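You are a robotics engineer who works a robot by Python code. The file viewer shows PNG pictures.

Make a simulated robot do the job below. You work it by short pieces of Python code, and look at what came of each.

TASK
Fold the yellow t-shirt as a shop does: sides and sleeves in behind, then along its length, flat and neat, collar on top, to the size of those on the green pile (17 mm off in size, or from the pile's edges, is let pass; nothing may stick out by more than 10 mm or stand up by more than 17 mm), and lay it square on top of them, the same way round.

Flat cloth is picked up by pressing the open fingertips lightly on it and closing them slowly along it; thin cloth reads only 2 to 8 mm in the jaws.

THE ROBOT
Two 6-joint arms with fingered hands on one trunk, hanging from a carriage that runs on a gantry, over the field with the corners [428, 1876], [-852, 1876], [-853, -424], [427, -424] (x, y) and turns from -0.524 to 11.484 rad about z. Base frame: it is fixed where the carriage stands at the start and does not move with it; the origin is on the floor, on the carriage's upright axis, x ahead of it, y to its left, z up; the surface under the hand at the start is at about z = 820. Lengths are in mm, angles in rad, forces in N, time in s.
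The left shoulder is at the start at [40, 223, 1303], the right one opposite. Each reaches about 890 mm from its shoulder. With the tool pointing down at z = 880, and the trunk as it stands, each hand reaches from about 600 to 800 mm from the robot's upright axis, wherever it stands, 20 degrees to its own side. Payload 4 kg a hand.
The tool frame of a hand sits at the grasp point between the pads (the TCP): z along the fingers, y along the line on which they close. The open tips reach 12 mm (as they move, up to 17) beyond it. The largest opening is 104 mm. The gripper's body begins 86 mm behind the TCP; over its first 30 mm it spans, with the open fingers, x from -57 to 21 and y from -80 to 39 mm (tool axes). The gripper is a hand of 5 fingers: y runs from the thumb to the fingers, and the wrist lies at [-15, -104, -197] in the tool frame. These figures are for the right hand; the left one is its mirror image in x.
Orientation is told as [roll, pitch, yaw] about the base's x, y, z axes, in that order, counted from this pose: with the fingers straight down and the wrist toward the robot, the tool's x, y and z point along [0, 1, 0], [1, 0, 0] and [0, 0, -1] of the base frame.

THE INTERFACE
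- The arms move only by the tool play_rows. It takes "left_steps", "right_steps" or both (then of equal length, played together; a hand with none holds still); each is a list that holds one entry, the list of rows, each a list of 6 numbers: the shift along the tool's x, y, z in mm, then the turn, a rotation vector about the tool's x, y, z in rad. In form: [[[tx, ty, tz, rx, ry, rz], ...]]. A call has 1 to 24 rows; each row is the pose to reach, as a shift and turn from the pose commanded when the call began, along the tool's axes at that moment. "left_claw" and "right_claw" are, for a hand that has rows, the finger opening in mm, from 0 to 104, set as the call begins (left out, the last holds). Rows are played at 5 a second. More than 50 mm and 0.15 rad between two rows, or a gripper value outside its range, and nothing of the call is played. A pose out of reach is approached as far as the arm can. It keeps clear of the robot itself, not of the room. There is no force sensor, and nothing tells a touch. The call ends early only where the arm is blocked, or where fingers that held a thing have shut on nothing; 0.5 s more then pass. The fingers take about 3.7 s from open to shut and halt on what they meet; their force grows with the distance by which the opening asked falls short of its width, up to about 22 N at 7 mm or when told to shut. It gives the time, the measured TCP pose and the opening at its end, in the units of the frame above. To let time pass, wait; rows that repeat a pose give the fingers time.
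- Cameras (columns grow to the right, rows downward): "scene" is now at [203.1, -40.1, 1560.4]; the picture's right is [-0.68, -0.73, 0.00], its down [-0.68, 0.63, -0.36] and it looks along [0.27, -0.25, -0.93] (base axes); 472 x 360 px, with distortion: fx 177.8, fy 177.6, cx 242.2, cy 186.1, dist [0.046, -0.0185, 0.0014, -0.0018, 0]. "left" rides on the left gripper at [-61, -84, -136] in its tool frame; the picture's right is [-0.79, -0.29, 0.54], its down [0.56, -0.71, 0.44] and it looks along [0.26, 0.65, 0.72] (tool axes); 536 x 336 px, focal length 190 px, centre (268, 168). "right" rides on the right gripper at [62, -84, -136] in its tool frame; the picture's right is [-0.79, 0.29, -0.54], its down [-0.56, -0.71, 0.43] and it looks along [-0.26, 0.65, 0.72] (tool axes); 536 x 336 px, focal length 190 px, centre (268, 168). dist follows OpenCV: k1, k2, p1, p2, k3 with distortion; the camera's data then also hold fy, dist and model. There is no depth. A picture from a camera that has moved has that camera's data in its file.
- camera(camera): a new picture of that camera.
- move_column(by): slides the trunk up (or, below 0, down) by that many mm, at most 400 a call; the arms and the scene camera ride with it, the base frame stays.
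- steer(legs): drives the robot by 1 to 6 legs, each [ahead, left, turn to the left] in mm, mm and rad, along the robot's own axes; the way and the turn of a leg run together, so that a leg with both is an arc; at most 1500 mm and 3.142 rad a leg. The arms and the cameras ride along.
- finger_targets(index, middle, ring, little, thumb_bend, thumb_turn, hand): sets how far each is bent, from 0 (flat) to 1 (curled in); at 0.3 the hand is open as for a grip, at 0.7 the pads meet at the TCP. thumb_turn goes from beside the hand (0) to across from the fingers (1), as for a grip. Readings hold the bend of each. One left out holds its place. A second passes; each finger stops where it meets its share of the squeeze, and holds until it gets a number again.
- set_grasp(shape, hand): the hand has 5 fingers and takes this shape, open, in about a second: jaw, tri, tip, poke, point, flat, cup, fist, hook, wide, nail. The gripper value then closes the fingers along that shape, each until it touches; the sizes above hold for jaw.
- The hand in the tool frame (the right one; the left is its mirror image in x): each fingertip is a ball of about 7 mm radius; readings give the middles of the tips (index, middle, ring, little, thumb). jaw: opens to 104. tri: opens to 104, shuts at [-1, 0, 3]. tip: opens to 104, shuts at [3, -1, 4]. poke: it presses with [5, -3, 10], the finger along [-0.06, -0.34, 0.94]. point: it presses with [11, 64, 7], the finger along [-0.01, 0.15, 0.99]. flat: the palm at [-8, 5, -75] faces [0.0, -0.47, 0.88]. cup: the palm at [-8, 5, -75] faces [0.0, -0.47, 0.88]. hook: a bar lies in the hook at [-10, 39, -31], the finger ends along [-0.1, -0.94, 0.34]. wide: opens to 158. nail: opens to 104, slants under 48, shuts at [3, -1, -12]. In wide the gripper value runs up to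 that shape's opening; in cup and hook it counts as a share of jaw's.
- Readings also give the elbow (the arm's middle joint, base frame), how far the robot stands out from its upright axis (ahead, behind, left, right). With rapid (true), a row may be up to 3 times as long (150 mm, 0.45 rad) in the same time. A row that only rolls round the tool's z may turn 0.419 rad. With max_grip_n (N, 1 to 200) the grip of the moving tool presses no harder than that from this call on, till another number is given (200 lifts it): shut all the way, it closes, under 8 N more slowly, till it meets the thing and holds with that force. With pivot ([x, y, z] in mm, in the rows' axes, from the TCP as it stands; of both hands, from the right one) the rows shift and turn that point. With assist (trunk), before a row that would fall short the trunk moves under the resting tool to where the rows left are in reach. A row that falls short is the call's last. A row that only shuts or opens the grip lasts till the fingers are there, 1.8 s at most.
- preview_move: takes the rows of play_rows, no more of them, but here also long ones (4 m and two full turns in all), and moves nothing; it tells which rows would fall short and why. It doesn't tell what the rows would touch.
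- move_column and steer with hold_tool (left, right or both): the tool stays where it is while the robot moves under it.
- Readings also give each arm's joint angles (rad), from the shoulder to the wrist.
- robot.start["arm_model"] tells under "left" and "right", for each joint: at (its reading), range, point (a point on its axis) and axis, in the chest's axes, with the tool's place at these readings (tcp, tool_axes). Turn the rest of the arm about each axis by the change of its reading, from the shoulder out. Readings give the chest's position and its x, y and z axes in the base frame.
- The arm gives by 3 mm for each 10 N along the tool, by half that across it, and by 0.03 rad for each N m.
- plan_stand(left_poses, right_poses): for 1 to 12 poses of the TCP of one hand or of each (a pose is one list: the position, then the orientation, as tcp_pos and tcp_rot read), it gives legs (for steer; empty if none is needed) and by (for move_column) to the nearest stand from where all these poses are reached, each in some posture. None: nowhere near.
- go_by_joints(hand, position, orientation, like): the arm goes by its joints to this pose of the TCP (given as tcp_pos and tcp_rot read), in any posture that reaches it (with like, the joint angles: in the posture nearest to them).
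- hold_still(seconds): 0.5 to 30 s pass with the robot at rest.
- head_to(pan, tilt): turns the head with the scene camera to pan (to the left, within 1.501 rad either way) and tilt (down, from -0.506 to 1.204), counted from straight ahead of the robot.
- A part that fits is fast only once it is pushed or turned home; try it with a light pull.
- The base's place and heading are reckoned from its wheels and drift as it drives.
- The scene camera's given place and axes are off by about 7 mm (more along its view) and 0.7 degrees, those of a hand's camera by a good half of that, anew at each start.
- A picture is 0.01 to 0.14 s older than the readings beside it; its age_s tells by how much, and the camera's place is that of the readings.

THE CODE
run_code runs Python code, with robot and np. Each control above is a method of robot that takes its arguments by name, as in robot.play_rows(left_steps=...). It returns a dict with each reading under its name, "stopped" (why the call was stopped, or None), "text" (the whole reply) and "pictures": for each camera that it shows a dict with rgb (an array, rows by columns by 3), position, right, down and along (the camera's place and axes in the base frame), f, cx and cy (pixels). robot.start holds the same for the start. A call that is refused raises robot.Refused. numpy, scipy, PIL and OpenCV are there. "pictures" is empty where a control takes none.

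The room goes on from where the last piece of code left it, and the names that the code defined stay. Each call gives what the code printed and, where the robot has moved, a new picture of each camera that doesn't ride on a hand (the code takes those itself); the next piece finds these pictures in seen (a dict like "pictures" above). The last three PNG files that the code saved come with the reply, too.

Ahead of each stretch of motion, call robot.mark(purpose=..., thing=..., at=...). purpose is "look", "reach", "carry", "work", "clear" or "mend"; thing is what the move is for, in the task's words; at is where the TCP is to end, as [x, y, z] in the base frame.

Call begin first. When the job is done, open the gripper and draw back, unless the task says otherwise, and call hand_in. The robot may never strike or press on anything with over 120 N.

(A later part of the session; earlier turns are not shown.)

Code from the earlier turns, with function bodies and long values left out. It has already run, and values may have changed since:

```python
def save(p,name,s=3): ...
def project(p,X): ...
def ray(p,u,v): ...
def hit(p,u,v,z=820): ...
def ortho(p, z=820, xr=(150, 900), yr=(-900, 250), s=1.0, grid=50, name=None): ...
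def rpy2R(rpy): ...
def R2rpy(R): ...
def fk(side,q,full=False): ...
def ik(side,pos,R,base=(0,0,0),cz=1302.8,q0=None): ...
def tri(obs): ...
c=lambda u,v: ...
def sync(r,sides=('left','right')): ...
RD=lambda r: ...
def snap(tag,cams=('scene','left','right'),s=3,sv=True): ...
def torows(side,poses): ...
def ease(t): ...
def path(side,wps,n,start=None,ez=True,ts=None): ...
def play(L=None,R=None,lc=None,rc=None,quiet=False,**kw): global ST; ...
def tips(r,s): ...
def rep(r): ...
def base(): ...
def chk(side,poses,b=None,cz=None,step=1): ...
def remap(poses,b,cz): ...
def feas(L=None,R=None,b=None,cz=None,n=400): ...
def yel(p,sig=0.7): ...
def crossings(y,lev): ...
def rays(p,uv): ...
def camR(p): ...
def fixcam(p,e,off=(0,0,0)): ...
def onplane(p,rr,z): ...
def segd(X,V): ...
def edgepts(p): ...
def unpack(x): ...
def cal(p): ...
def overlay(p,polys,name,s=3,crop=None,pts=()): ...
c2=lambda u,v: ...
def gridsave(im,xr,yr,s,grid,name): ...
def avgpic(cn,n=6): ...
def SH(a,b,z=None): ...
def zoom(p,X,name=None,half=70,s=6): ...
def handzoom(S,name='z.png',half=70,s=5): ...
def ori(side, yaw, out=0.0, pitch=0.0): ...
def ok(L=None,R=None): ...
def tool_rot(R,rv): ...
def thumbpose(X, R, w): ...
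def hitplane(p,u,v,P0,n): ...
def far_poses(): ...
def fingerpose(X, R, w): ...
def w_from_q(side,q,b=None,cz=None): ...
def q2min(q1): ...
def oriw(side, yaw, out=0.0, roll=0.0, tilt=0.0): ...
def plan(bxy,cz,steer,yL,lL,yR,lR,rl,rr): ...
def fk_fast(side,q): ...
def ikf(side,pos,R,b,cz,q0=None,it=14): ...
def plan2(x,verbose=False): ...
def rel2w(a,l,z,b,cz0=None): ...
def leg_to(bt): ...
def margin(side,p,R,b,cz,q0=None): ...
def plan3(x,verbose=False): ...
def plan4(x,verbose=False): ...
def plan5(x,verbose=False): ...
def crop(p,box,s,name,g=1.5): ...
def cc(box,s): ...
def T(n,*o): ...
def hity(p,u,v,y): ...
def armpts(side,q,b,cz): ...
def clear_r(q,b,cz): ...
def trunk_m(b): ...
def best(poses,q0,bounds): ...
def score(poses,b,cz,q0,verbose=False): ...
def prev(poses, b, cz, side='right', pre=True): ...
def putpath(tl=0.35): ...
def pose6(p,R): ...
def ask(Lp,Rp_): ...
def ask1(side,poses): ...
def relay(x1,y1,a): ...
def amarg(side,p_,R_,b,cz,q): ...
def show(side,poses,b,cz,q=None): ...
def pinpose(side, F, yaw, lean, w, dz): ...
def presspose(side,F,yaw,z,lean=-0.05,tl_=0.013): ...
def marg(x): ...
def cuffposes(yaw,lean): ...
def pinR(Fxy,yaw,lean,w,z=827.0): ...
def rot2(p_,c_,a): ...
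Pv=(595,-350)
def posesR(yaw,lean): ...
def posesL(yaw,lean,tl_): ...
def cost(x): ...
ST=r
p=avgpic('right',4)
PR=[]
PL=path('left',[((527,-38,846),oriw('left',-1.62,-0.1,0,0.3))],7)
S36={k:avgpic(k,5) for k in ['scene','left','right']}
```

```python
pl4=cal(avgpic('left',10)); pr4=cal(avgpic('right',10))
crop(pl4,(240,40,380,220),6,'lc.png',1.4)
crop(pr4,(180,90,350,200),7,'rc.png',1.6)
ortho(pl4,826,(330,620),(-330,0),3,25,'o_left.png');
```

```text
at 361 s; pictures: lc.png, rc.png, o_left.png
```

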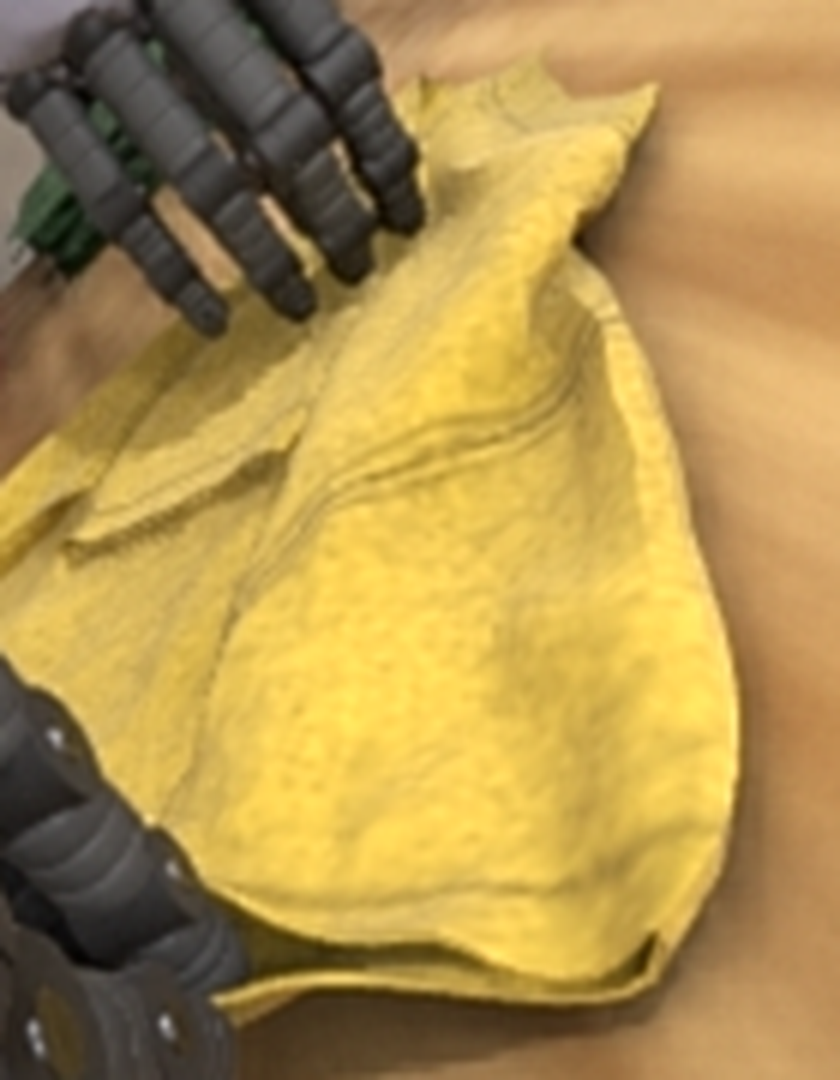

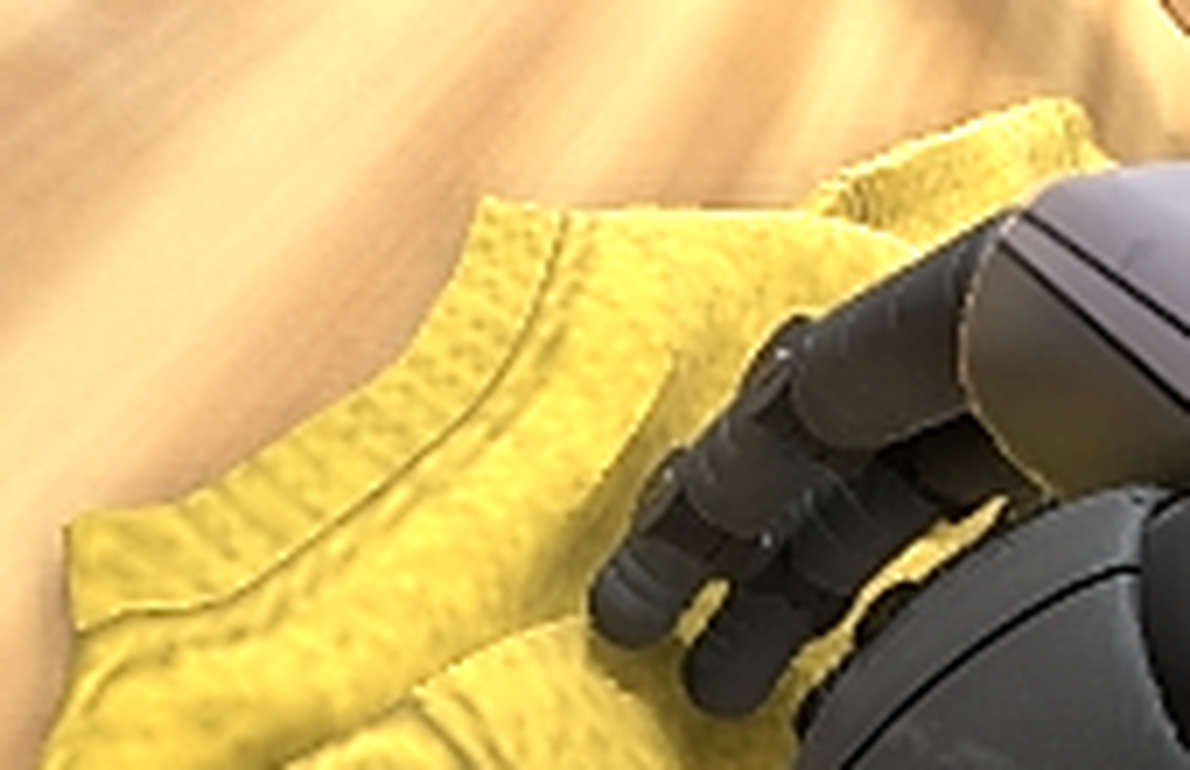

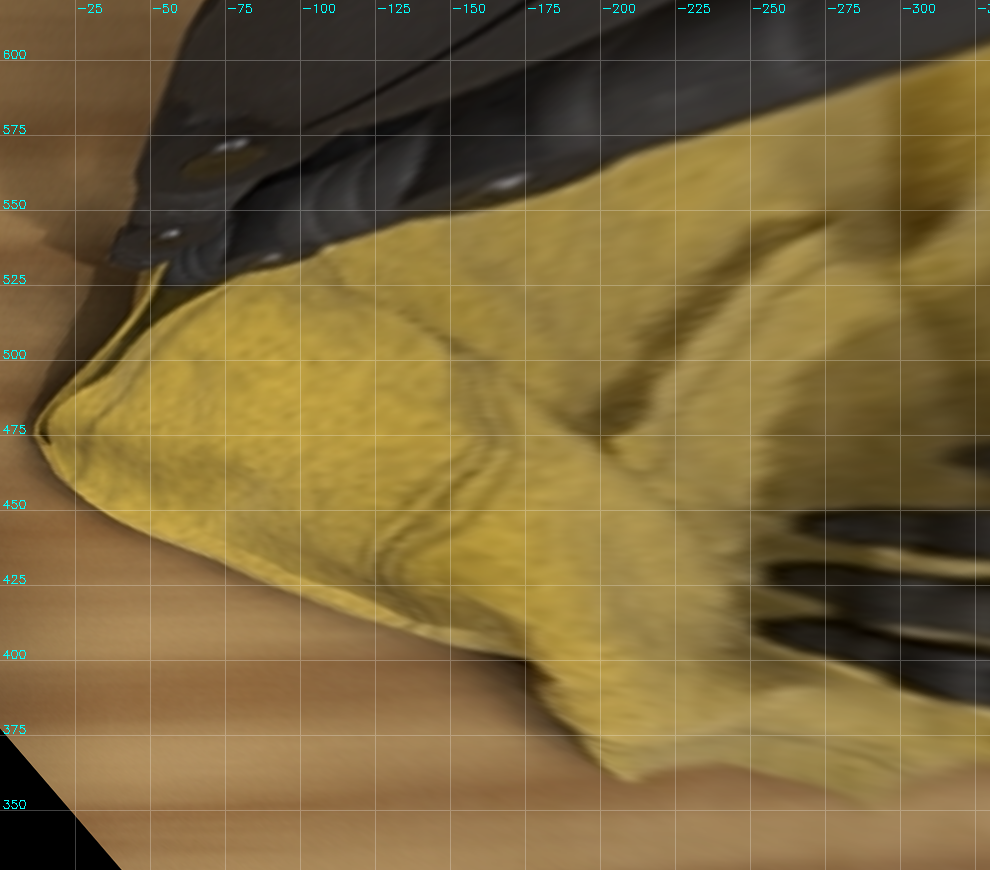

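```python
def arcp(a,R_=122,yc=-166,x=522): return (x,yc+R_*np.cos(a),826+R_*np.sin(a))
PL=path('left',[(arcp(0.55,124,x=524),oriw('left',-1.6,-0.11,0,0.28)),(arcp(1.05,120),oriw('left',-1.58,-0.12,0,0.2)),(arcp(1.5,117,x=520),oriw('left',-1.55,-0.12,0,0.1))],11)
ok(PL,None)
robot.mark(purpose='work',thing='yellow t-shirt, left sleeve',at=[520,-280,845])
r=play(PL,None)
S37={k:avgpic(k,5) for k in ['scene','left','right']}
save(S37['right'],'right.png',2); save(S37['left'],'left.png',2)
ortho(cal(S37['scene']),826,(300,860),(-450,0),2,50,'o_scene.png');
```

```text
t 363.3 stopped None chest [-137.0, -98.6, 1312.3]
  left [520.2, -156.6, 943.5] [0.119, -0.098, -1.546] err [0.2 1.1 0.8] w 0.0 bend [0.69, 0.72, 0.72, 0.72, 0.7, 1.0]
     tips [[-6.0, 4.2, 5.1], [9.5, -2.6, 3.4], [26.2, -0.5, 0.1], [41.8, 0.9, -12.0], [1.7, -5.6, 3.3]]
  right [416.7, -293.5, 834.7] [-0.056, -0.012, 1.632] err [2.  0.3 3.5] w 45.6 bend [0.52, 0.52, 0.52, 0.52, 0.54, 1.0]
     tips [[8.4, 29.3, 3.9], [-10.2, 30.1, 3.8], [-28.9, 30.9, 1.0], [-50.3, 30.7, -12.5], [-0.1, -31.1, 3.9]]
at 364 s; pictures: scene, right.png, left.png, o_scene.png
```

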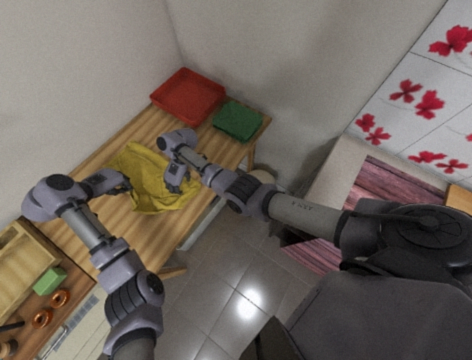

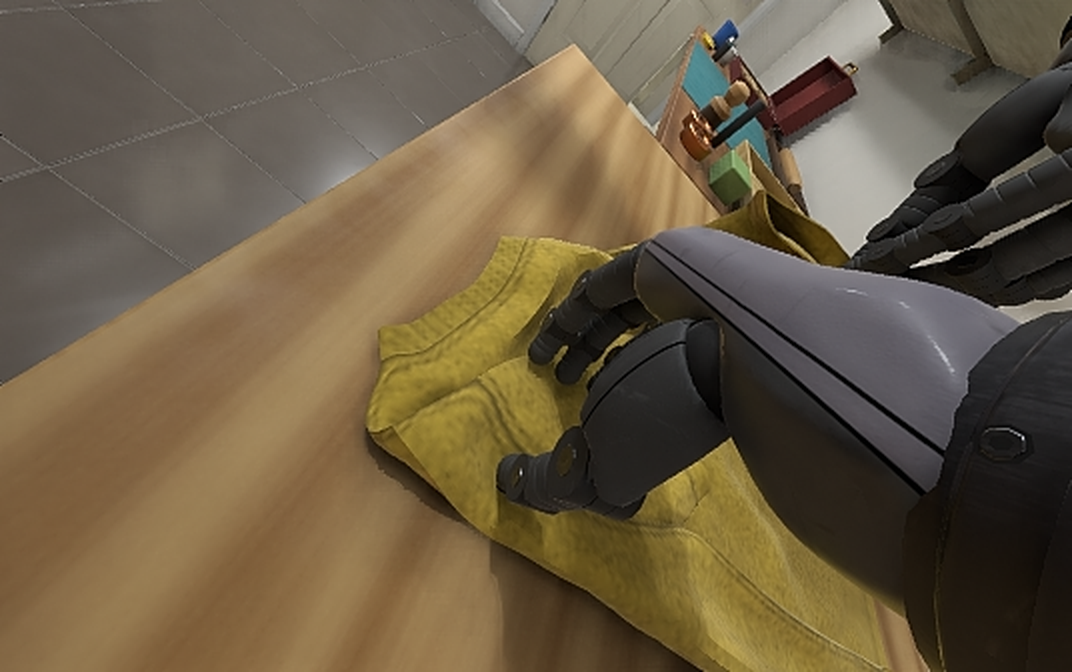

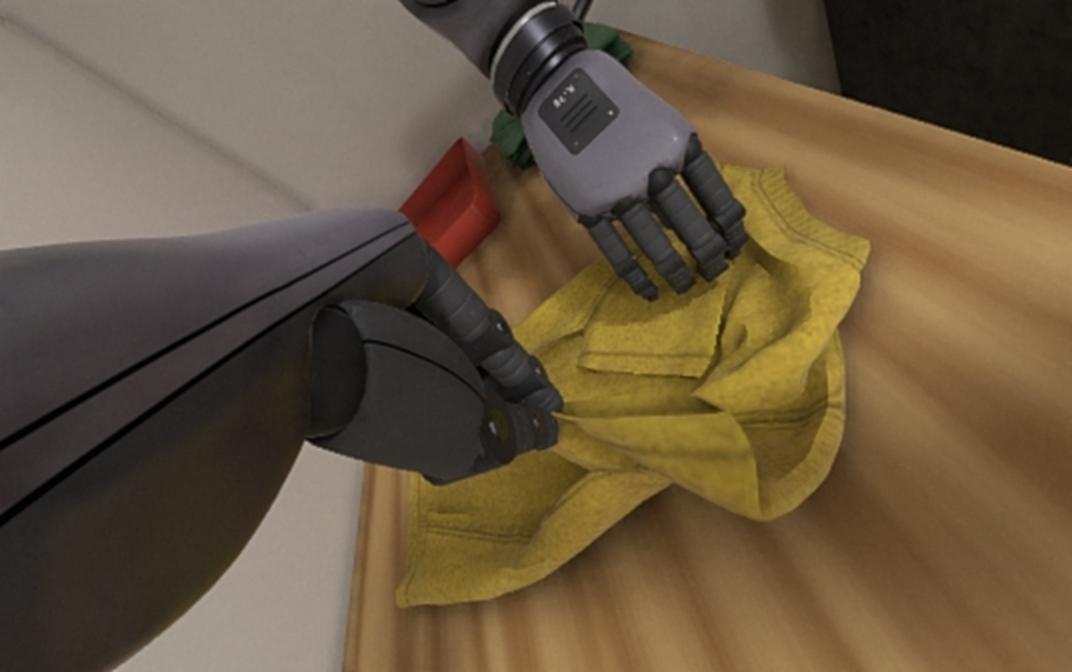

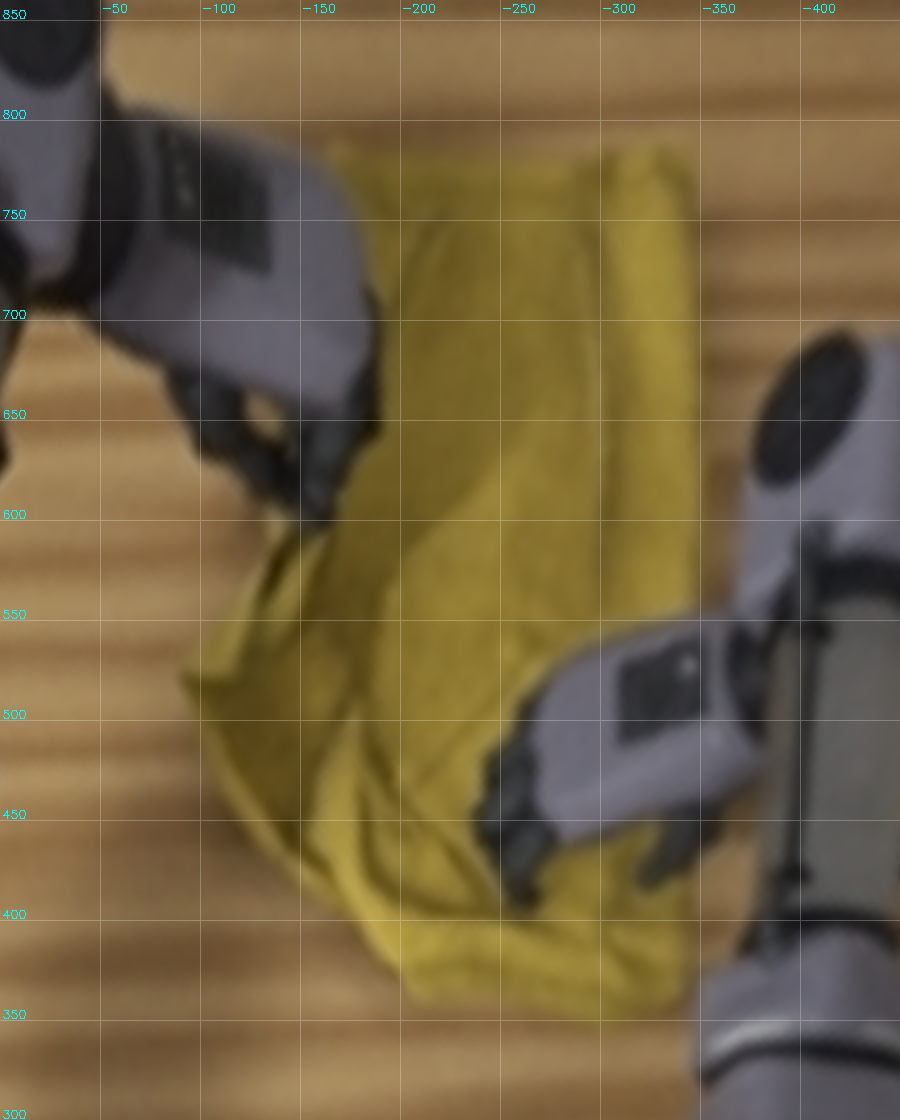

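```python
robot.mark(purpose='mend',thing='yellow t-shirt, left sleeve',at=[520,-38,840])
PL=path('left',[(arcp(1.0,121),oriw('left',-1.58,-0.12,0,0.2)),(arcp(0.5,126,x=521),oriw('left',-1.6,-0.11,0,0.25)),((520,-36,839),oriw('left',-1.6,-0.1,0,0.25))],11)
ok(PL,None)
r=play(PL,None,quiet=True)
PL=path('left',[((519,-32,841),oriw('left',-1.6,-0.1,0,0.2)),((516,-24,850),oriw('left',-1.6,-0.1,0,0.1)),((500,-18,872),oriw('left',-1.6,-0.08,0,0.03)),((486,-18,872),oriw('left',-1.6,-0.08,0,0.0))],11,ts=[0,0.3,0.55,0.85,1],ez=False)
ok(PL,None)
r=play(PL,None,lc=32)
S38={k:avgpic(k,5) for k in ['scene','left','right']}
save(S38['left'],'left.png',2)
ortho(cal(S38['left']),824,(330,620),(-300,40),3,25,'o_left.png')
ortho(cal(S38['scene']),826,(300,860),(-450,30),2,50,'o_scene.png');
```

```text
t 369.1 stopped None chest [-137.1, -98.7, 1312.3]
  left [485.5, -17.4, 872.4] [0.082, 0.002, -1.599] err [-0.5  0.6  0.4] w 33.5 bend [0.58, 0.58, 0.57, 0.58, 0.57, 1.0]
     tips [[-8.5, 23.0, 3.7], [9.4, 22.8, 3.8], [27.4, 24.1, 0.3], [48.4, 23.9, -12.4], [-0.7, -24.7, 2.1]]
  right [416.7, -293.9, 834.6] [-0.058, -0.014, 1.632] err [ 2.  -0.1  3.4] w 46.0 bend [0.52, 0.52, 0.52, 0.52, 0.52, 1.0]
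     tips [[8.4, 29.3, 3.9], [-10.2, 30.1, 3.8], [-28.9, 30.9, 1.0], [-50.3, 30.7, -12.5], [-0.1, -31.1, 3.9]]
at 369 s; pictures: scene, left.png, o_left.png, o_scene.png
```

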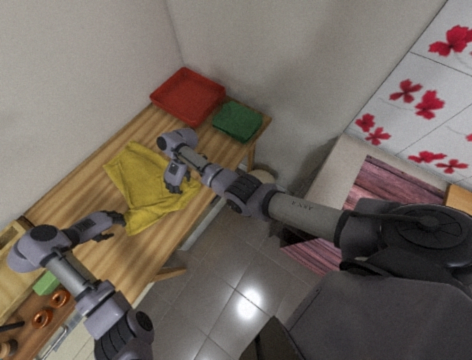

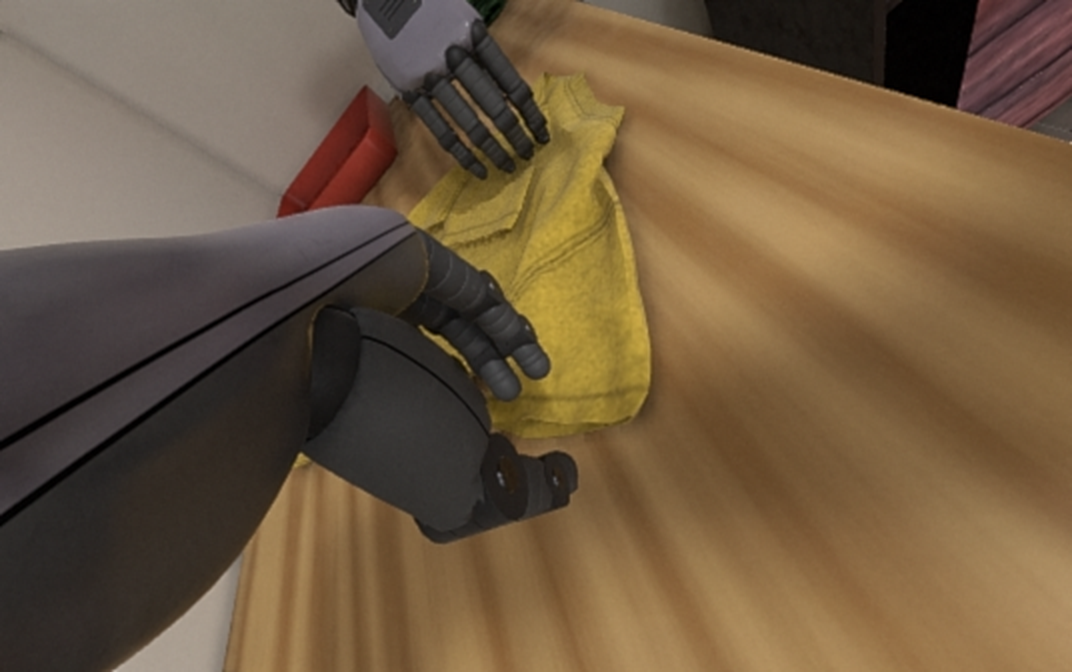

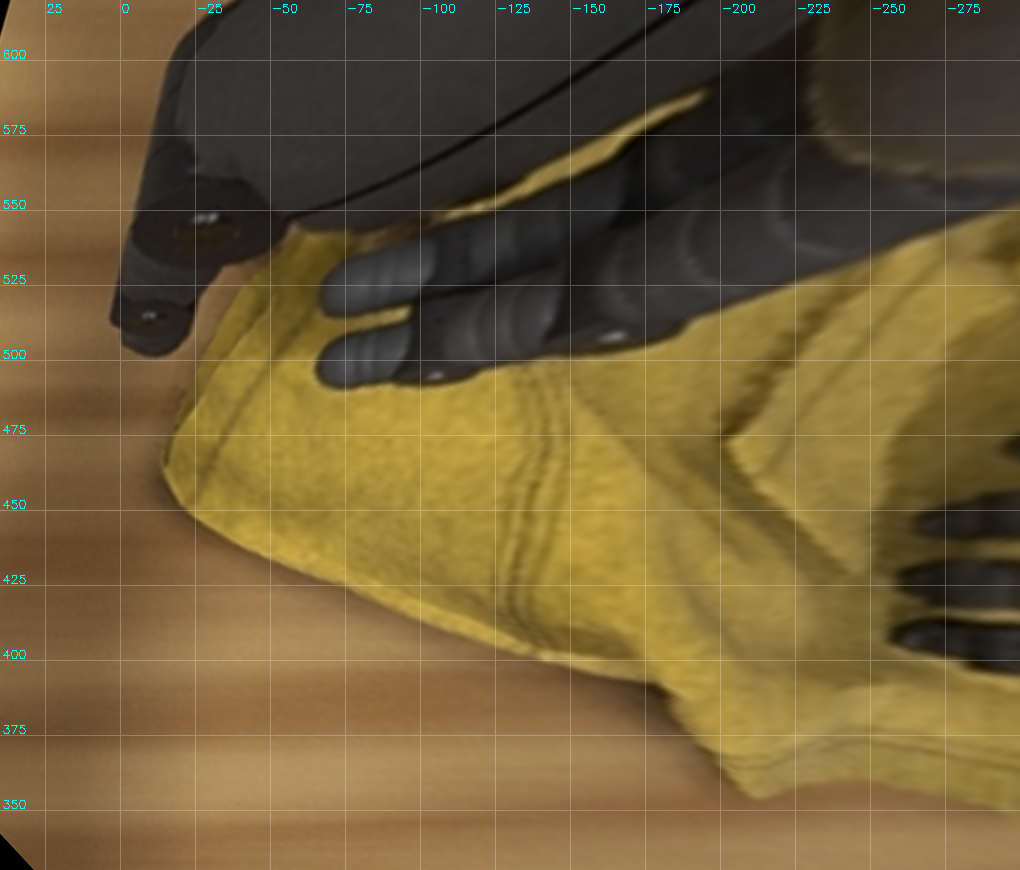

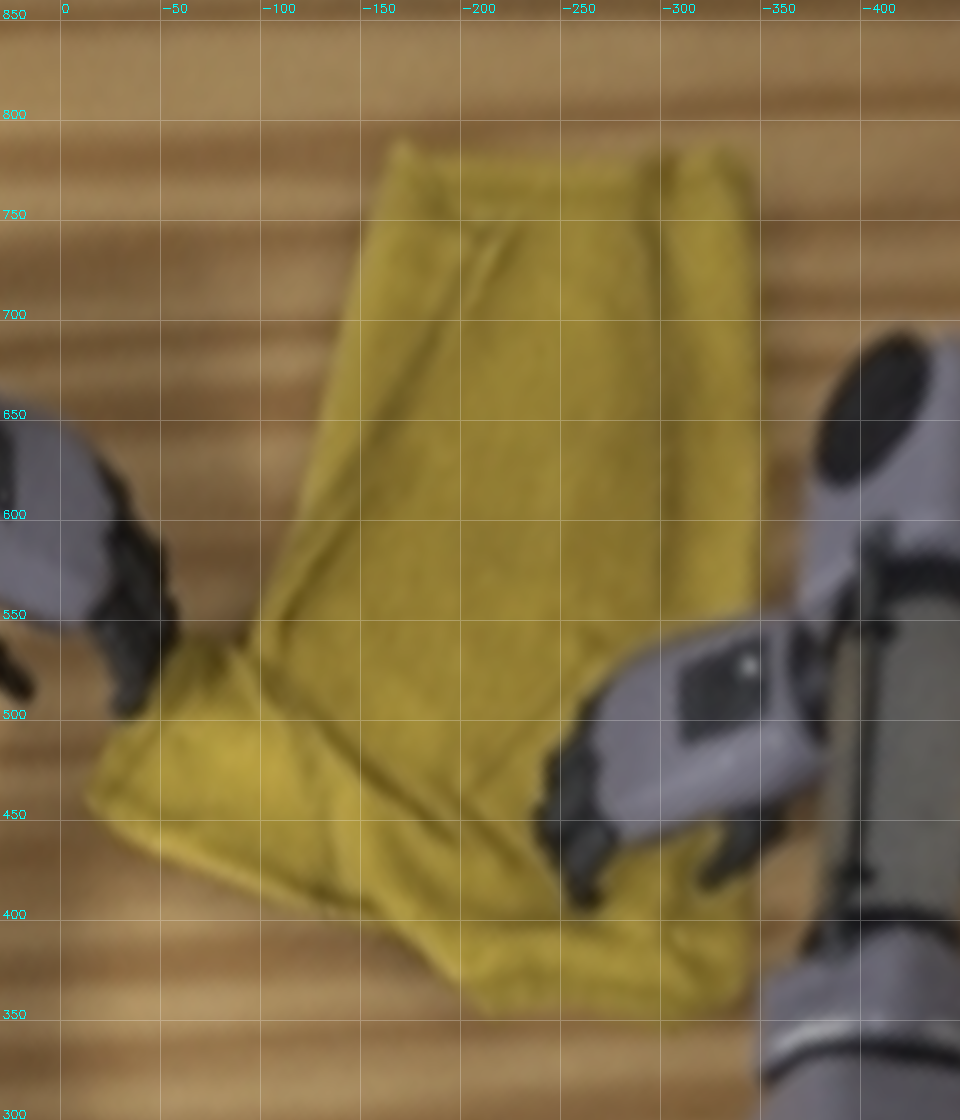

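```python
def pinposeL(F,yaw,lean,w,dz): return pinpose('left',F,yaw,lean,w,dz)
FL=(465,-43,826.3)
C0=pinposeL(FL,-1.57,-0.06,30,0.0)
PL=path('left',[(C0[0]+[3,0,18],C0[1]),C0],7)
ok(PL,None)
robot.mark(purpose='reach',thing='yellow t-shirt, left sleeve',at=C0[0].tolist())
r=play(PL,None,lc=30,quiet=True)
print(np.round(tips(ST,'left'),1))
p=avgpic('left',4); crop(p,(220,130,400,290),5,'lc0.png',1.4)
PL=[pinposeL(FL,-1.57,-0.06,max(30-5.3*k,2),dz) for k,dz in zip(range(1,9),[0.2,0.2,0.2,0,0,-0.5,-0.7,-0.7])]
r=play(PL,None,lc=0,quiet=True)
print(np.round(tips(ST,'left'),1))
p=avgpic('left',4); crop(p,(220,130,400,290),5,'lc.png',1.4)
```

```text
[[458.3 -43.1 828.8]
 [474.6 -43.6 828.8]
 [493.1 -44.3 834.5]
 [512.  -44.2 848. ]
 [465.1   1.9 829.1]]
[[459.4 -38.  828.5]
 [475.6 -35.4 830.1]
 [492.2 -34.7 835. ]
 [507.4 -36.9 848.6]
 [467.9 -34.9 830.8]]
at 373 s; pictures: scene, lc0.png, lc.png
```

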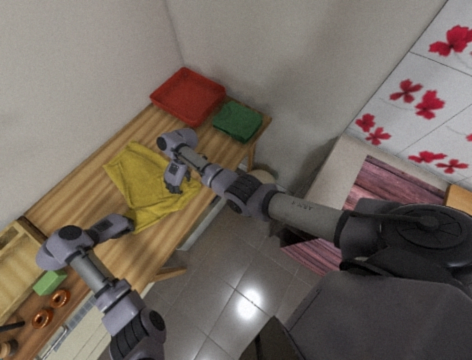

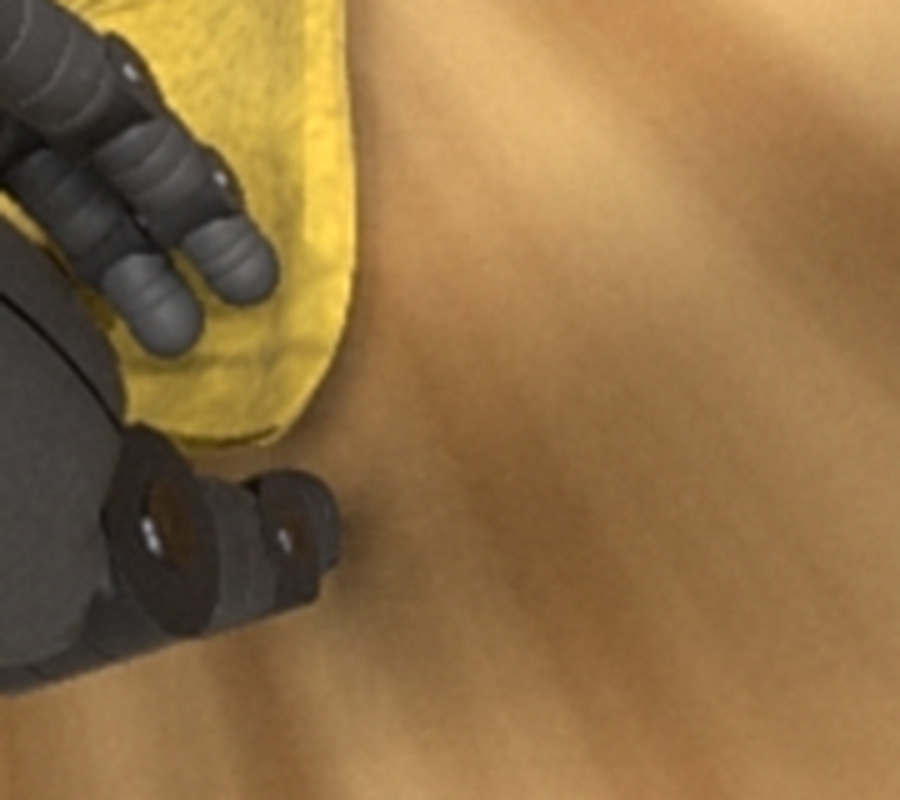

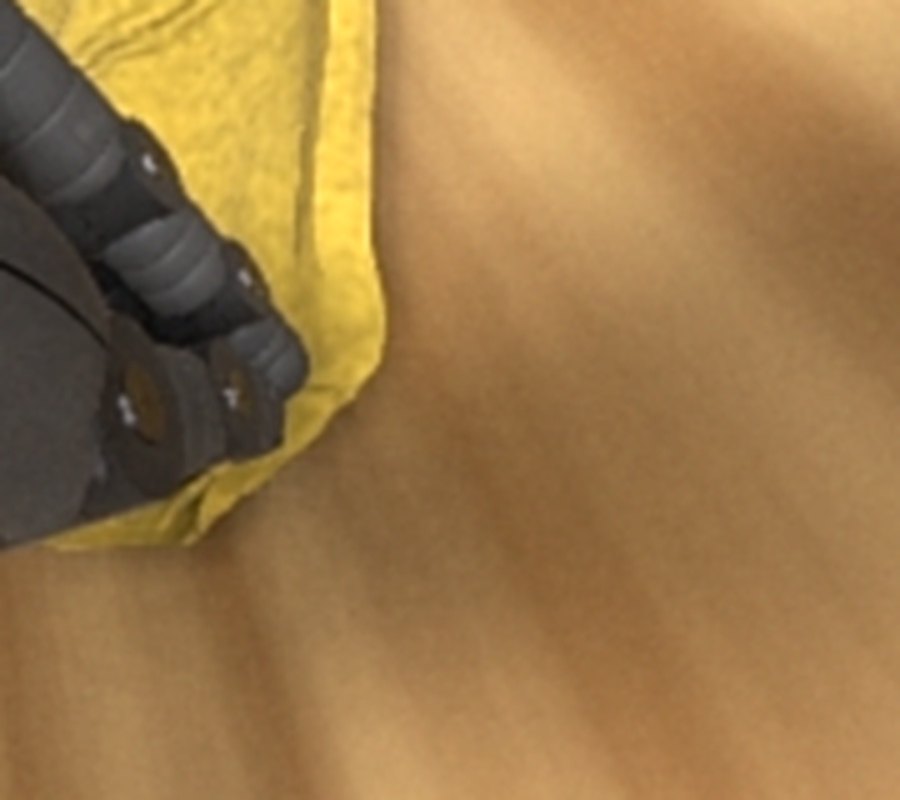

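```python
PL=path('left',[((466,-28,848),oriw('left',-1.57,-0.06,0,0.05))],4)
r=play(PL,None)
p=avgpic('left',4); crop(p,(220,100,420,290),5,'lc.png',1.4)
p=avgpic('right',4); crop(p,(220,60,400,200),6,'rc.png',1.5)
```

```text
t 374.3 stopped None chest [-137.0, -98.7, 1312.2]
  left [465.5, -26.9, 847.9] [0.065, -0.049, -1.574] err [-0.5  1.1 -0.1] w 0.0 bend [0.7, 0.71, 0.72, 0.72, 0.7, 1.0]
     tips [[-6.1, 5.5, 4.0], [9.8, 0.3, 3.3], [26.7, -0.5, -0.5], [42.7, 1.7, -13.1], [1.4, -0.5, 1.8]]
  right [416.7, -293.8, 834.5] [-0.056, -0.014, 1.632] err [2.  0.  3.3] w 46.0 bend [0.52, 0.52, 0.52, 0.52, 0.52, 1.0]
     tips [[8.4, 30.7, 4.0], [-9.9, 29.9, 4.2], [-28.9, 30.9, 1.0], [-50.3, 30.7, -12.5], [-0.1, -31.1, 3.9]]
at 375 s; pictures: scene, lc.png, rc.png
```

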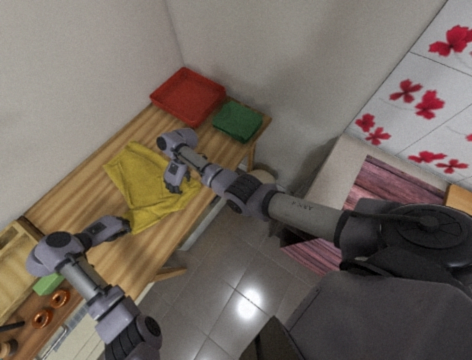

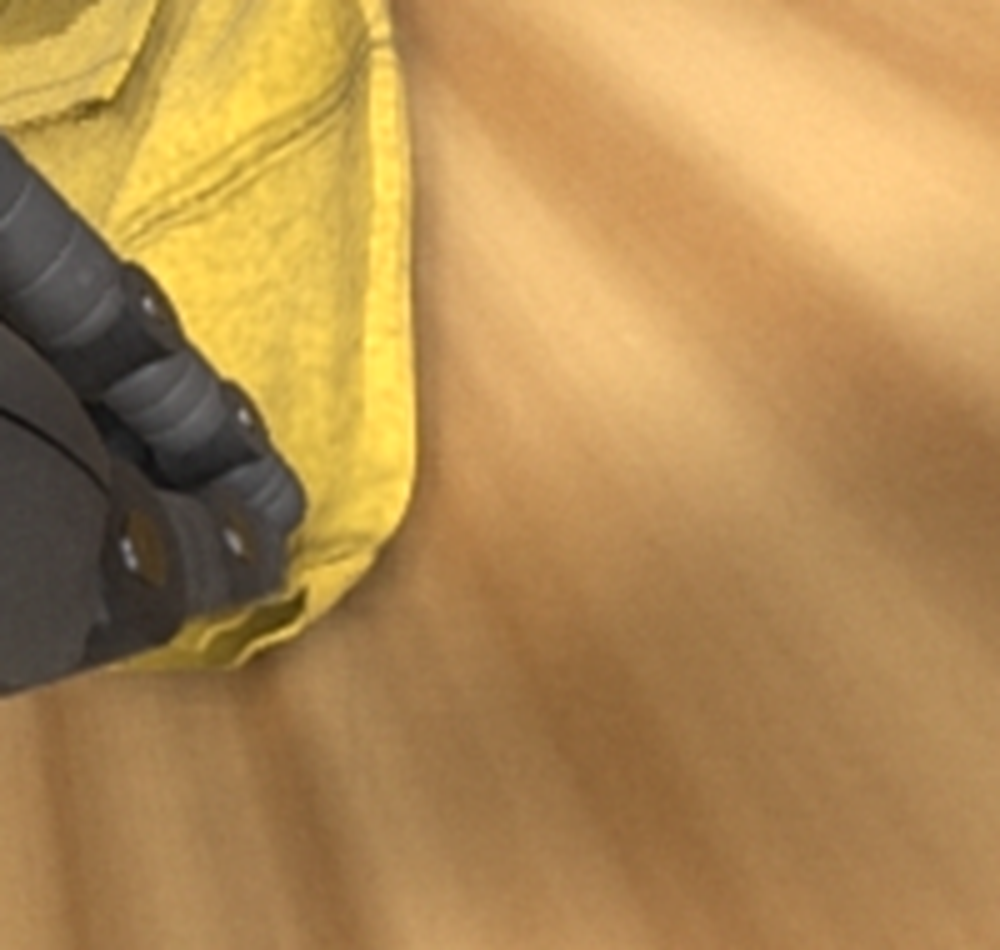

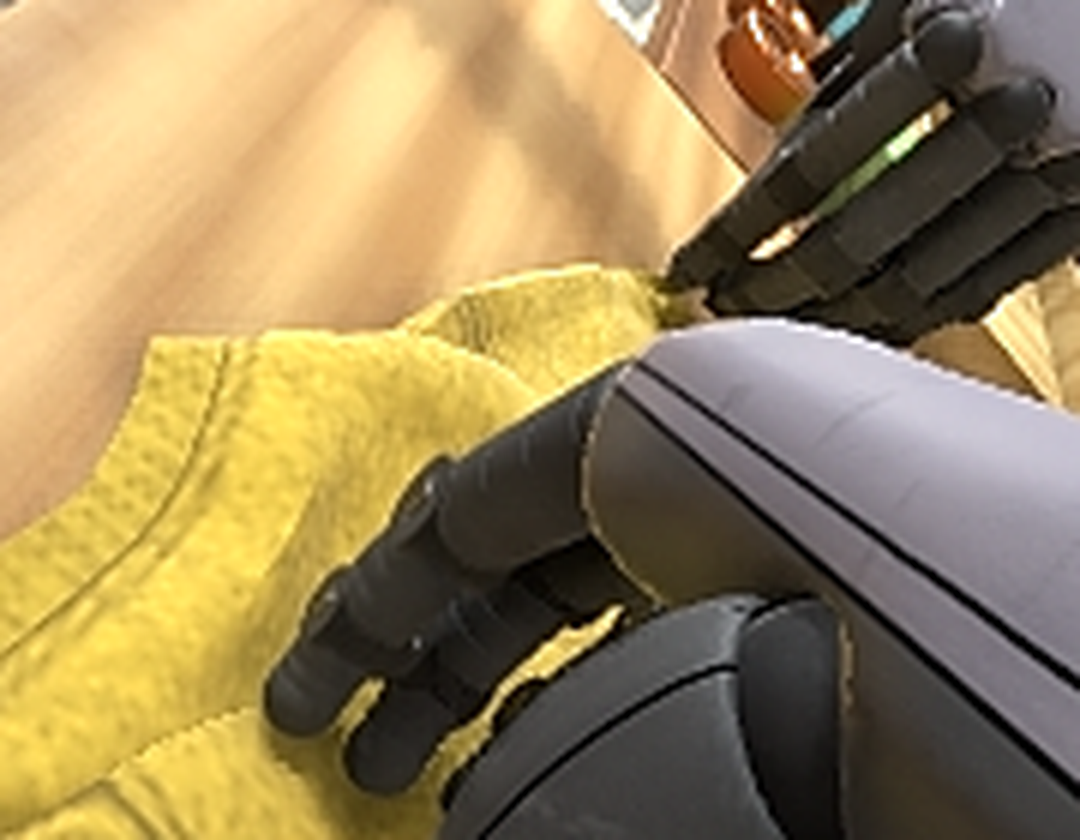

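```python
p=cal(avgpic('left',6))
ortho(p,824,(400,560),(-130,30),6,20,'o_left.png');
```

```text
at 375 s; pictures: o_left.png
```

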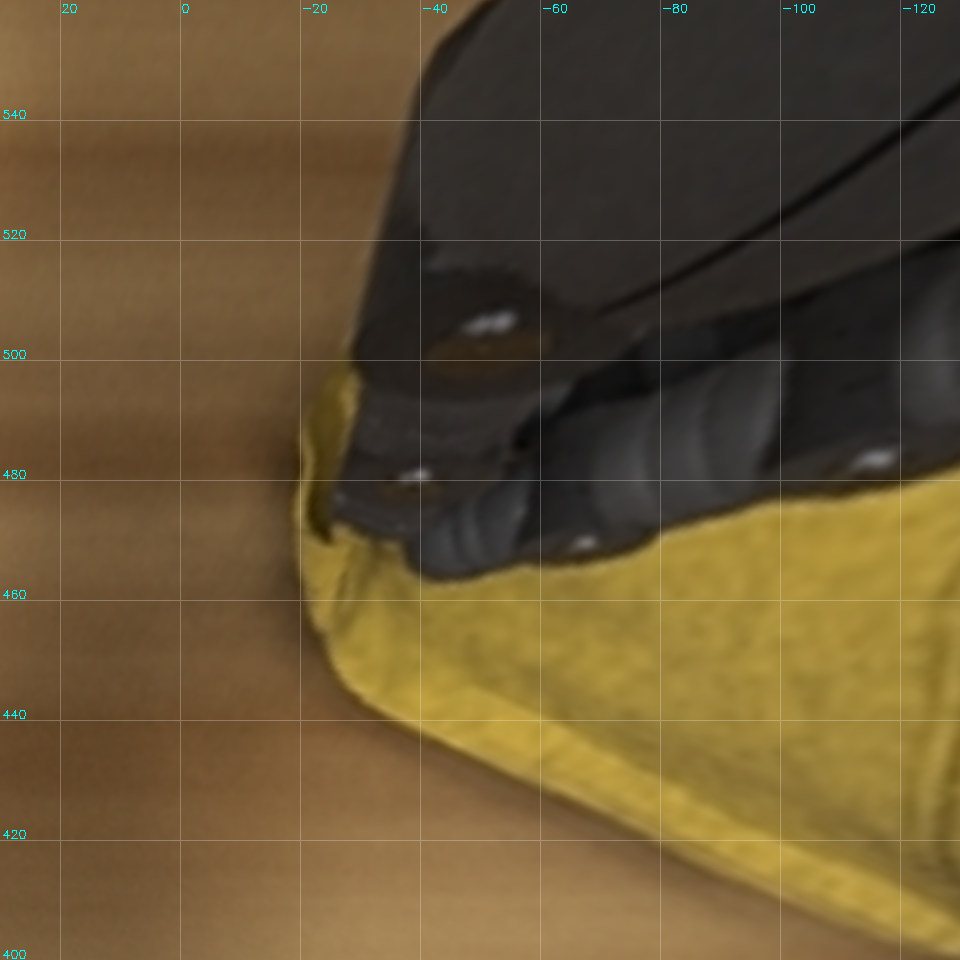

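```python
FL=(467,-56,826.5)
C0=pinposeL(FL,-1.57,-0.06,37,2.5)
PL=path('left',[(C0[0]+[0,0,17],C0[1]),(C0[0]+[0,0,10],C0[1]),C0],11,ts=[0,0.3,0.68,1],ez=False)
ok(PL,None)
robot.mark(purpose='mend',thing='yellow t-shirt, left sleeve',at=C0[0].tolist())
r=play(PL,None,lc=37,quiet=True)
print(np.round(tips(ST,'left'),1))
p=avgpic('left',4); crop(p,(220,130,400,290),5,'lc0.png',1.4)
PL=[pinposeL(FL,-1.57,-0.06,max(37-5.3*k,2),dz) for k,dz in zip(range(1,10),[2.5,2.5,2.3,2,1.5,0.8,0,-0.5,-0.7])]
r=play(PL,None,lc=0)
print(np.round(tips(ST,'left'),1))
p=avgpic('left',4); crop(p,(220,130,400,290),5,'lc.png',1.4)
```

```text
[[460.6 -55.6 830.3]
 [478.3 -55.3 830.5]
 [495.1 -54.7 836.9]
 [515.7 -54.3 849. ]
 [467.   -3.  828.9]]
t 380.1 stopped None chest [-136.7, -98.6, 1312.2]
  left [467.9, -47.9, 832.7] [0.065, 0.004, -1.567] err [1.1 0.6 2.2] w 0.0 bend [0.7, 0.71, 0.72, 0.72, 0.7, 1.0]
     tips [[-6.6, 1.7, 3.5], [10.2, 1.1, 4.4], [26.4, 0.2, -0.2], [43.0, 1.3, -12.4], [1.2, -11.3, 3.1]]
  right [417.1, -294.0, 834.8] [-0.056, -0.01, 1.632] err [ 2.4 -0.2  3.6] w 44.9 bend [0.52, 0.52, 0.52, 0.52, 0.54, 1.0]
     tips [[8.4, 30.7, 4.0], [-9.9, 29.9, 4.2], [-28.9, 30.9, 1.0], [-50.3, 30.7, -12.5], [0.2, -30.1, 2.8]]
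[[461.5 -49.6 828.8]
 [478.4 -48.9 829. ]
 [494.2 -48.  834.6]
 [510.  -49.1 847.9]
 [469.3 -36.6 829.7]]
at 380 s; pictures: scene, lc0.png, lc.png
```

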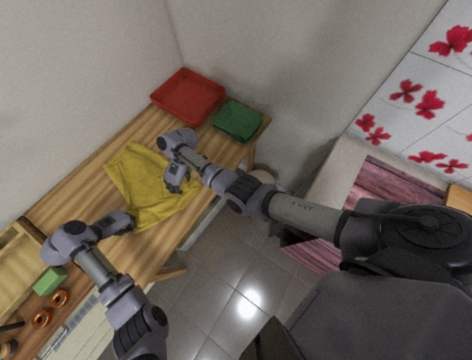

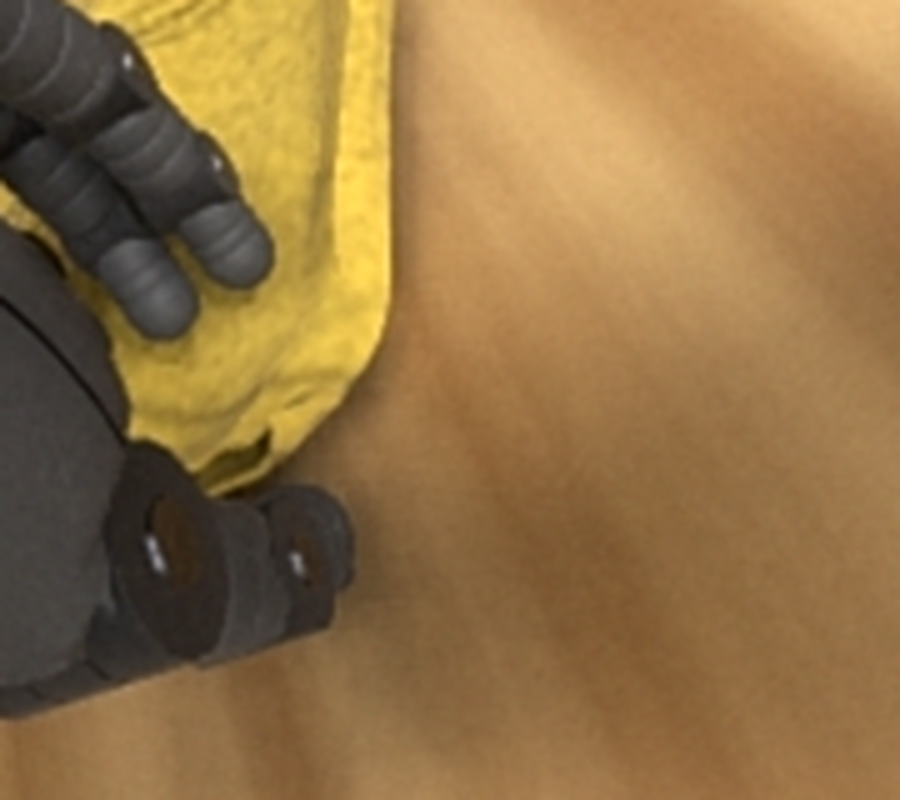

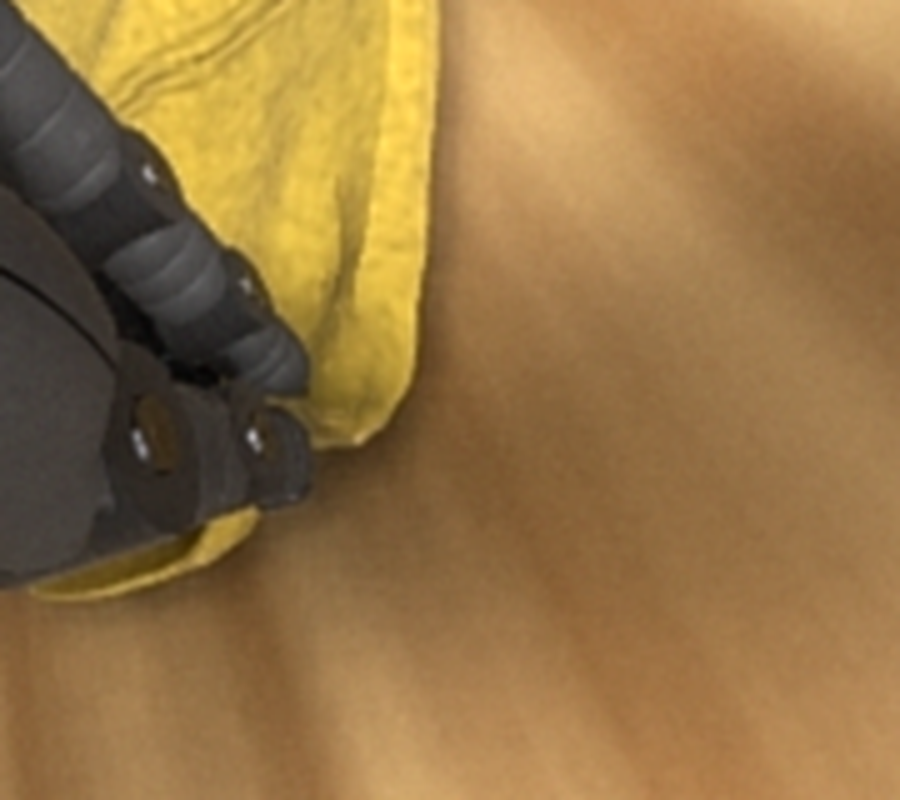

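```python
PL=path('left',[((468,-38,839),oriw('left',-1.57,-0.06,0,0.1)),((469,-20,840),oriw('left',-1.57,-0.06,0,0.2))],6)
robot.mark(purpose='work',thing='yellow t-shirt, left sleeve',at=[472,-300,845])
r=play(PL,None)
S39={k:avgpic(k,5) for k in ['scene','left','right']}
crop(S39['left'],(240,20,400,240),5,'lc.png',1.4)
crop(S39['right'],(180,80,380,200),6,'rc.png',1.6)
ortho(cal(S39['scene']),826,(300,860),(-450,30),2,50,'o_scene.png');
```

```text
t 381.8 stopped None chest [-136.9, -98.7, 1312.2]
  left [468.8, -19.5, 840.1] [0.059, -0.202, -1.569] err [-0.2  0.5  0.1] w 0.0 bend [0.7, 0.71, 0.72, 0.72, 0.7, 1.0]
     tips [[-6.0, 3.3, 3.6], [10.2, 1.1, 4.4], [26.4, 0.2, -0.2], [43.0, 1.3, -12.4], [1.1, -7.4, 2.5]]
  right [416.8, -293.6, 834.5] [-0.058, -0.014, 1.632] err [2.1 0.2 3.3] w 46.0 bend [0.52, 0.52, 0.52, 0.52, 0.52, 1.0]
     tips [[8.4, 30.7, 4.0], [-9.9, 29.9, 4.2], [-28.9, 30.9, 1.0], [-50.3, 30.7, -12.5], [0.2, -30.9, 3.1]]
at 382 s; pictures: scene, lc.png, rc.png, o_scene.png
```

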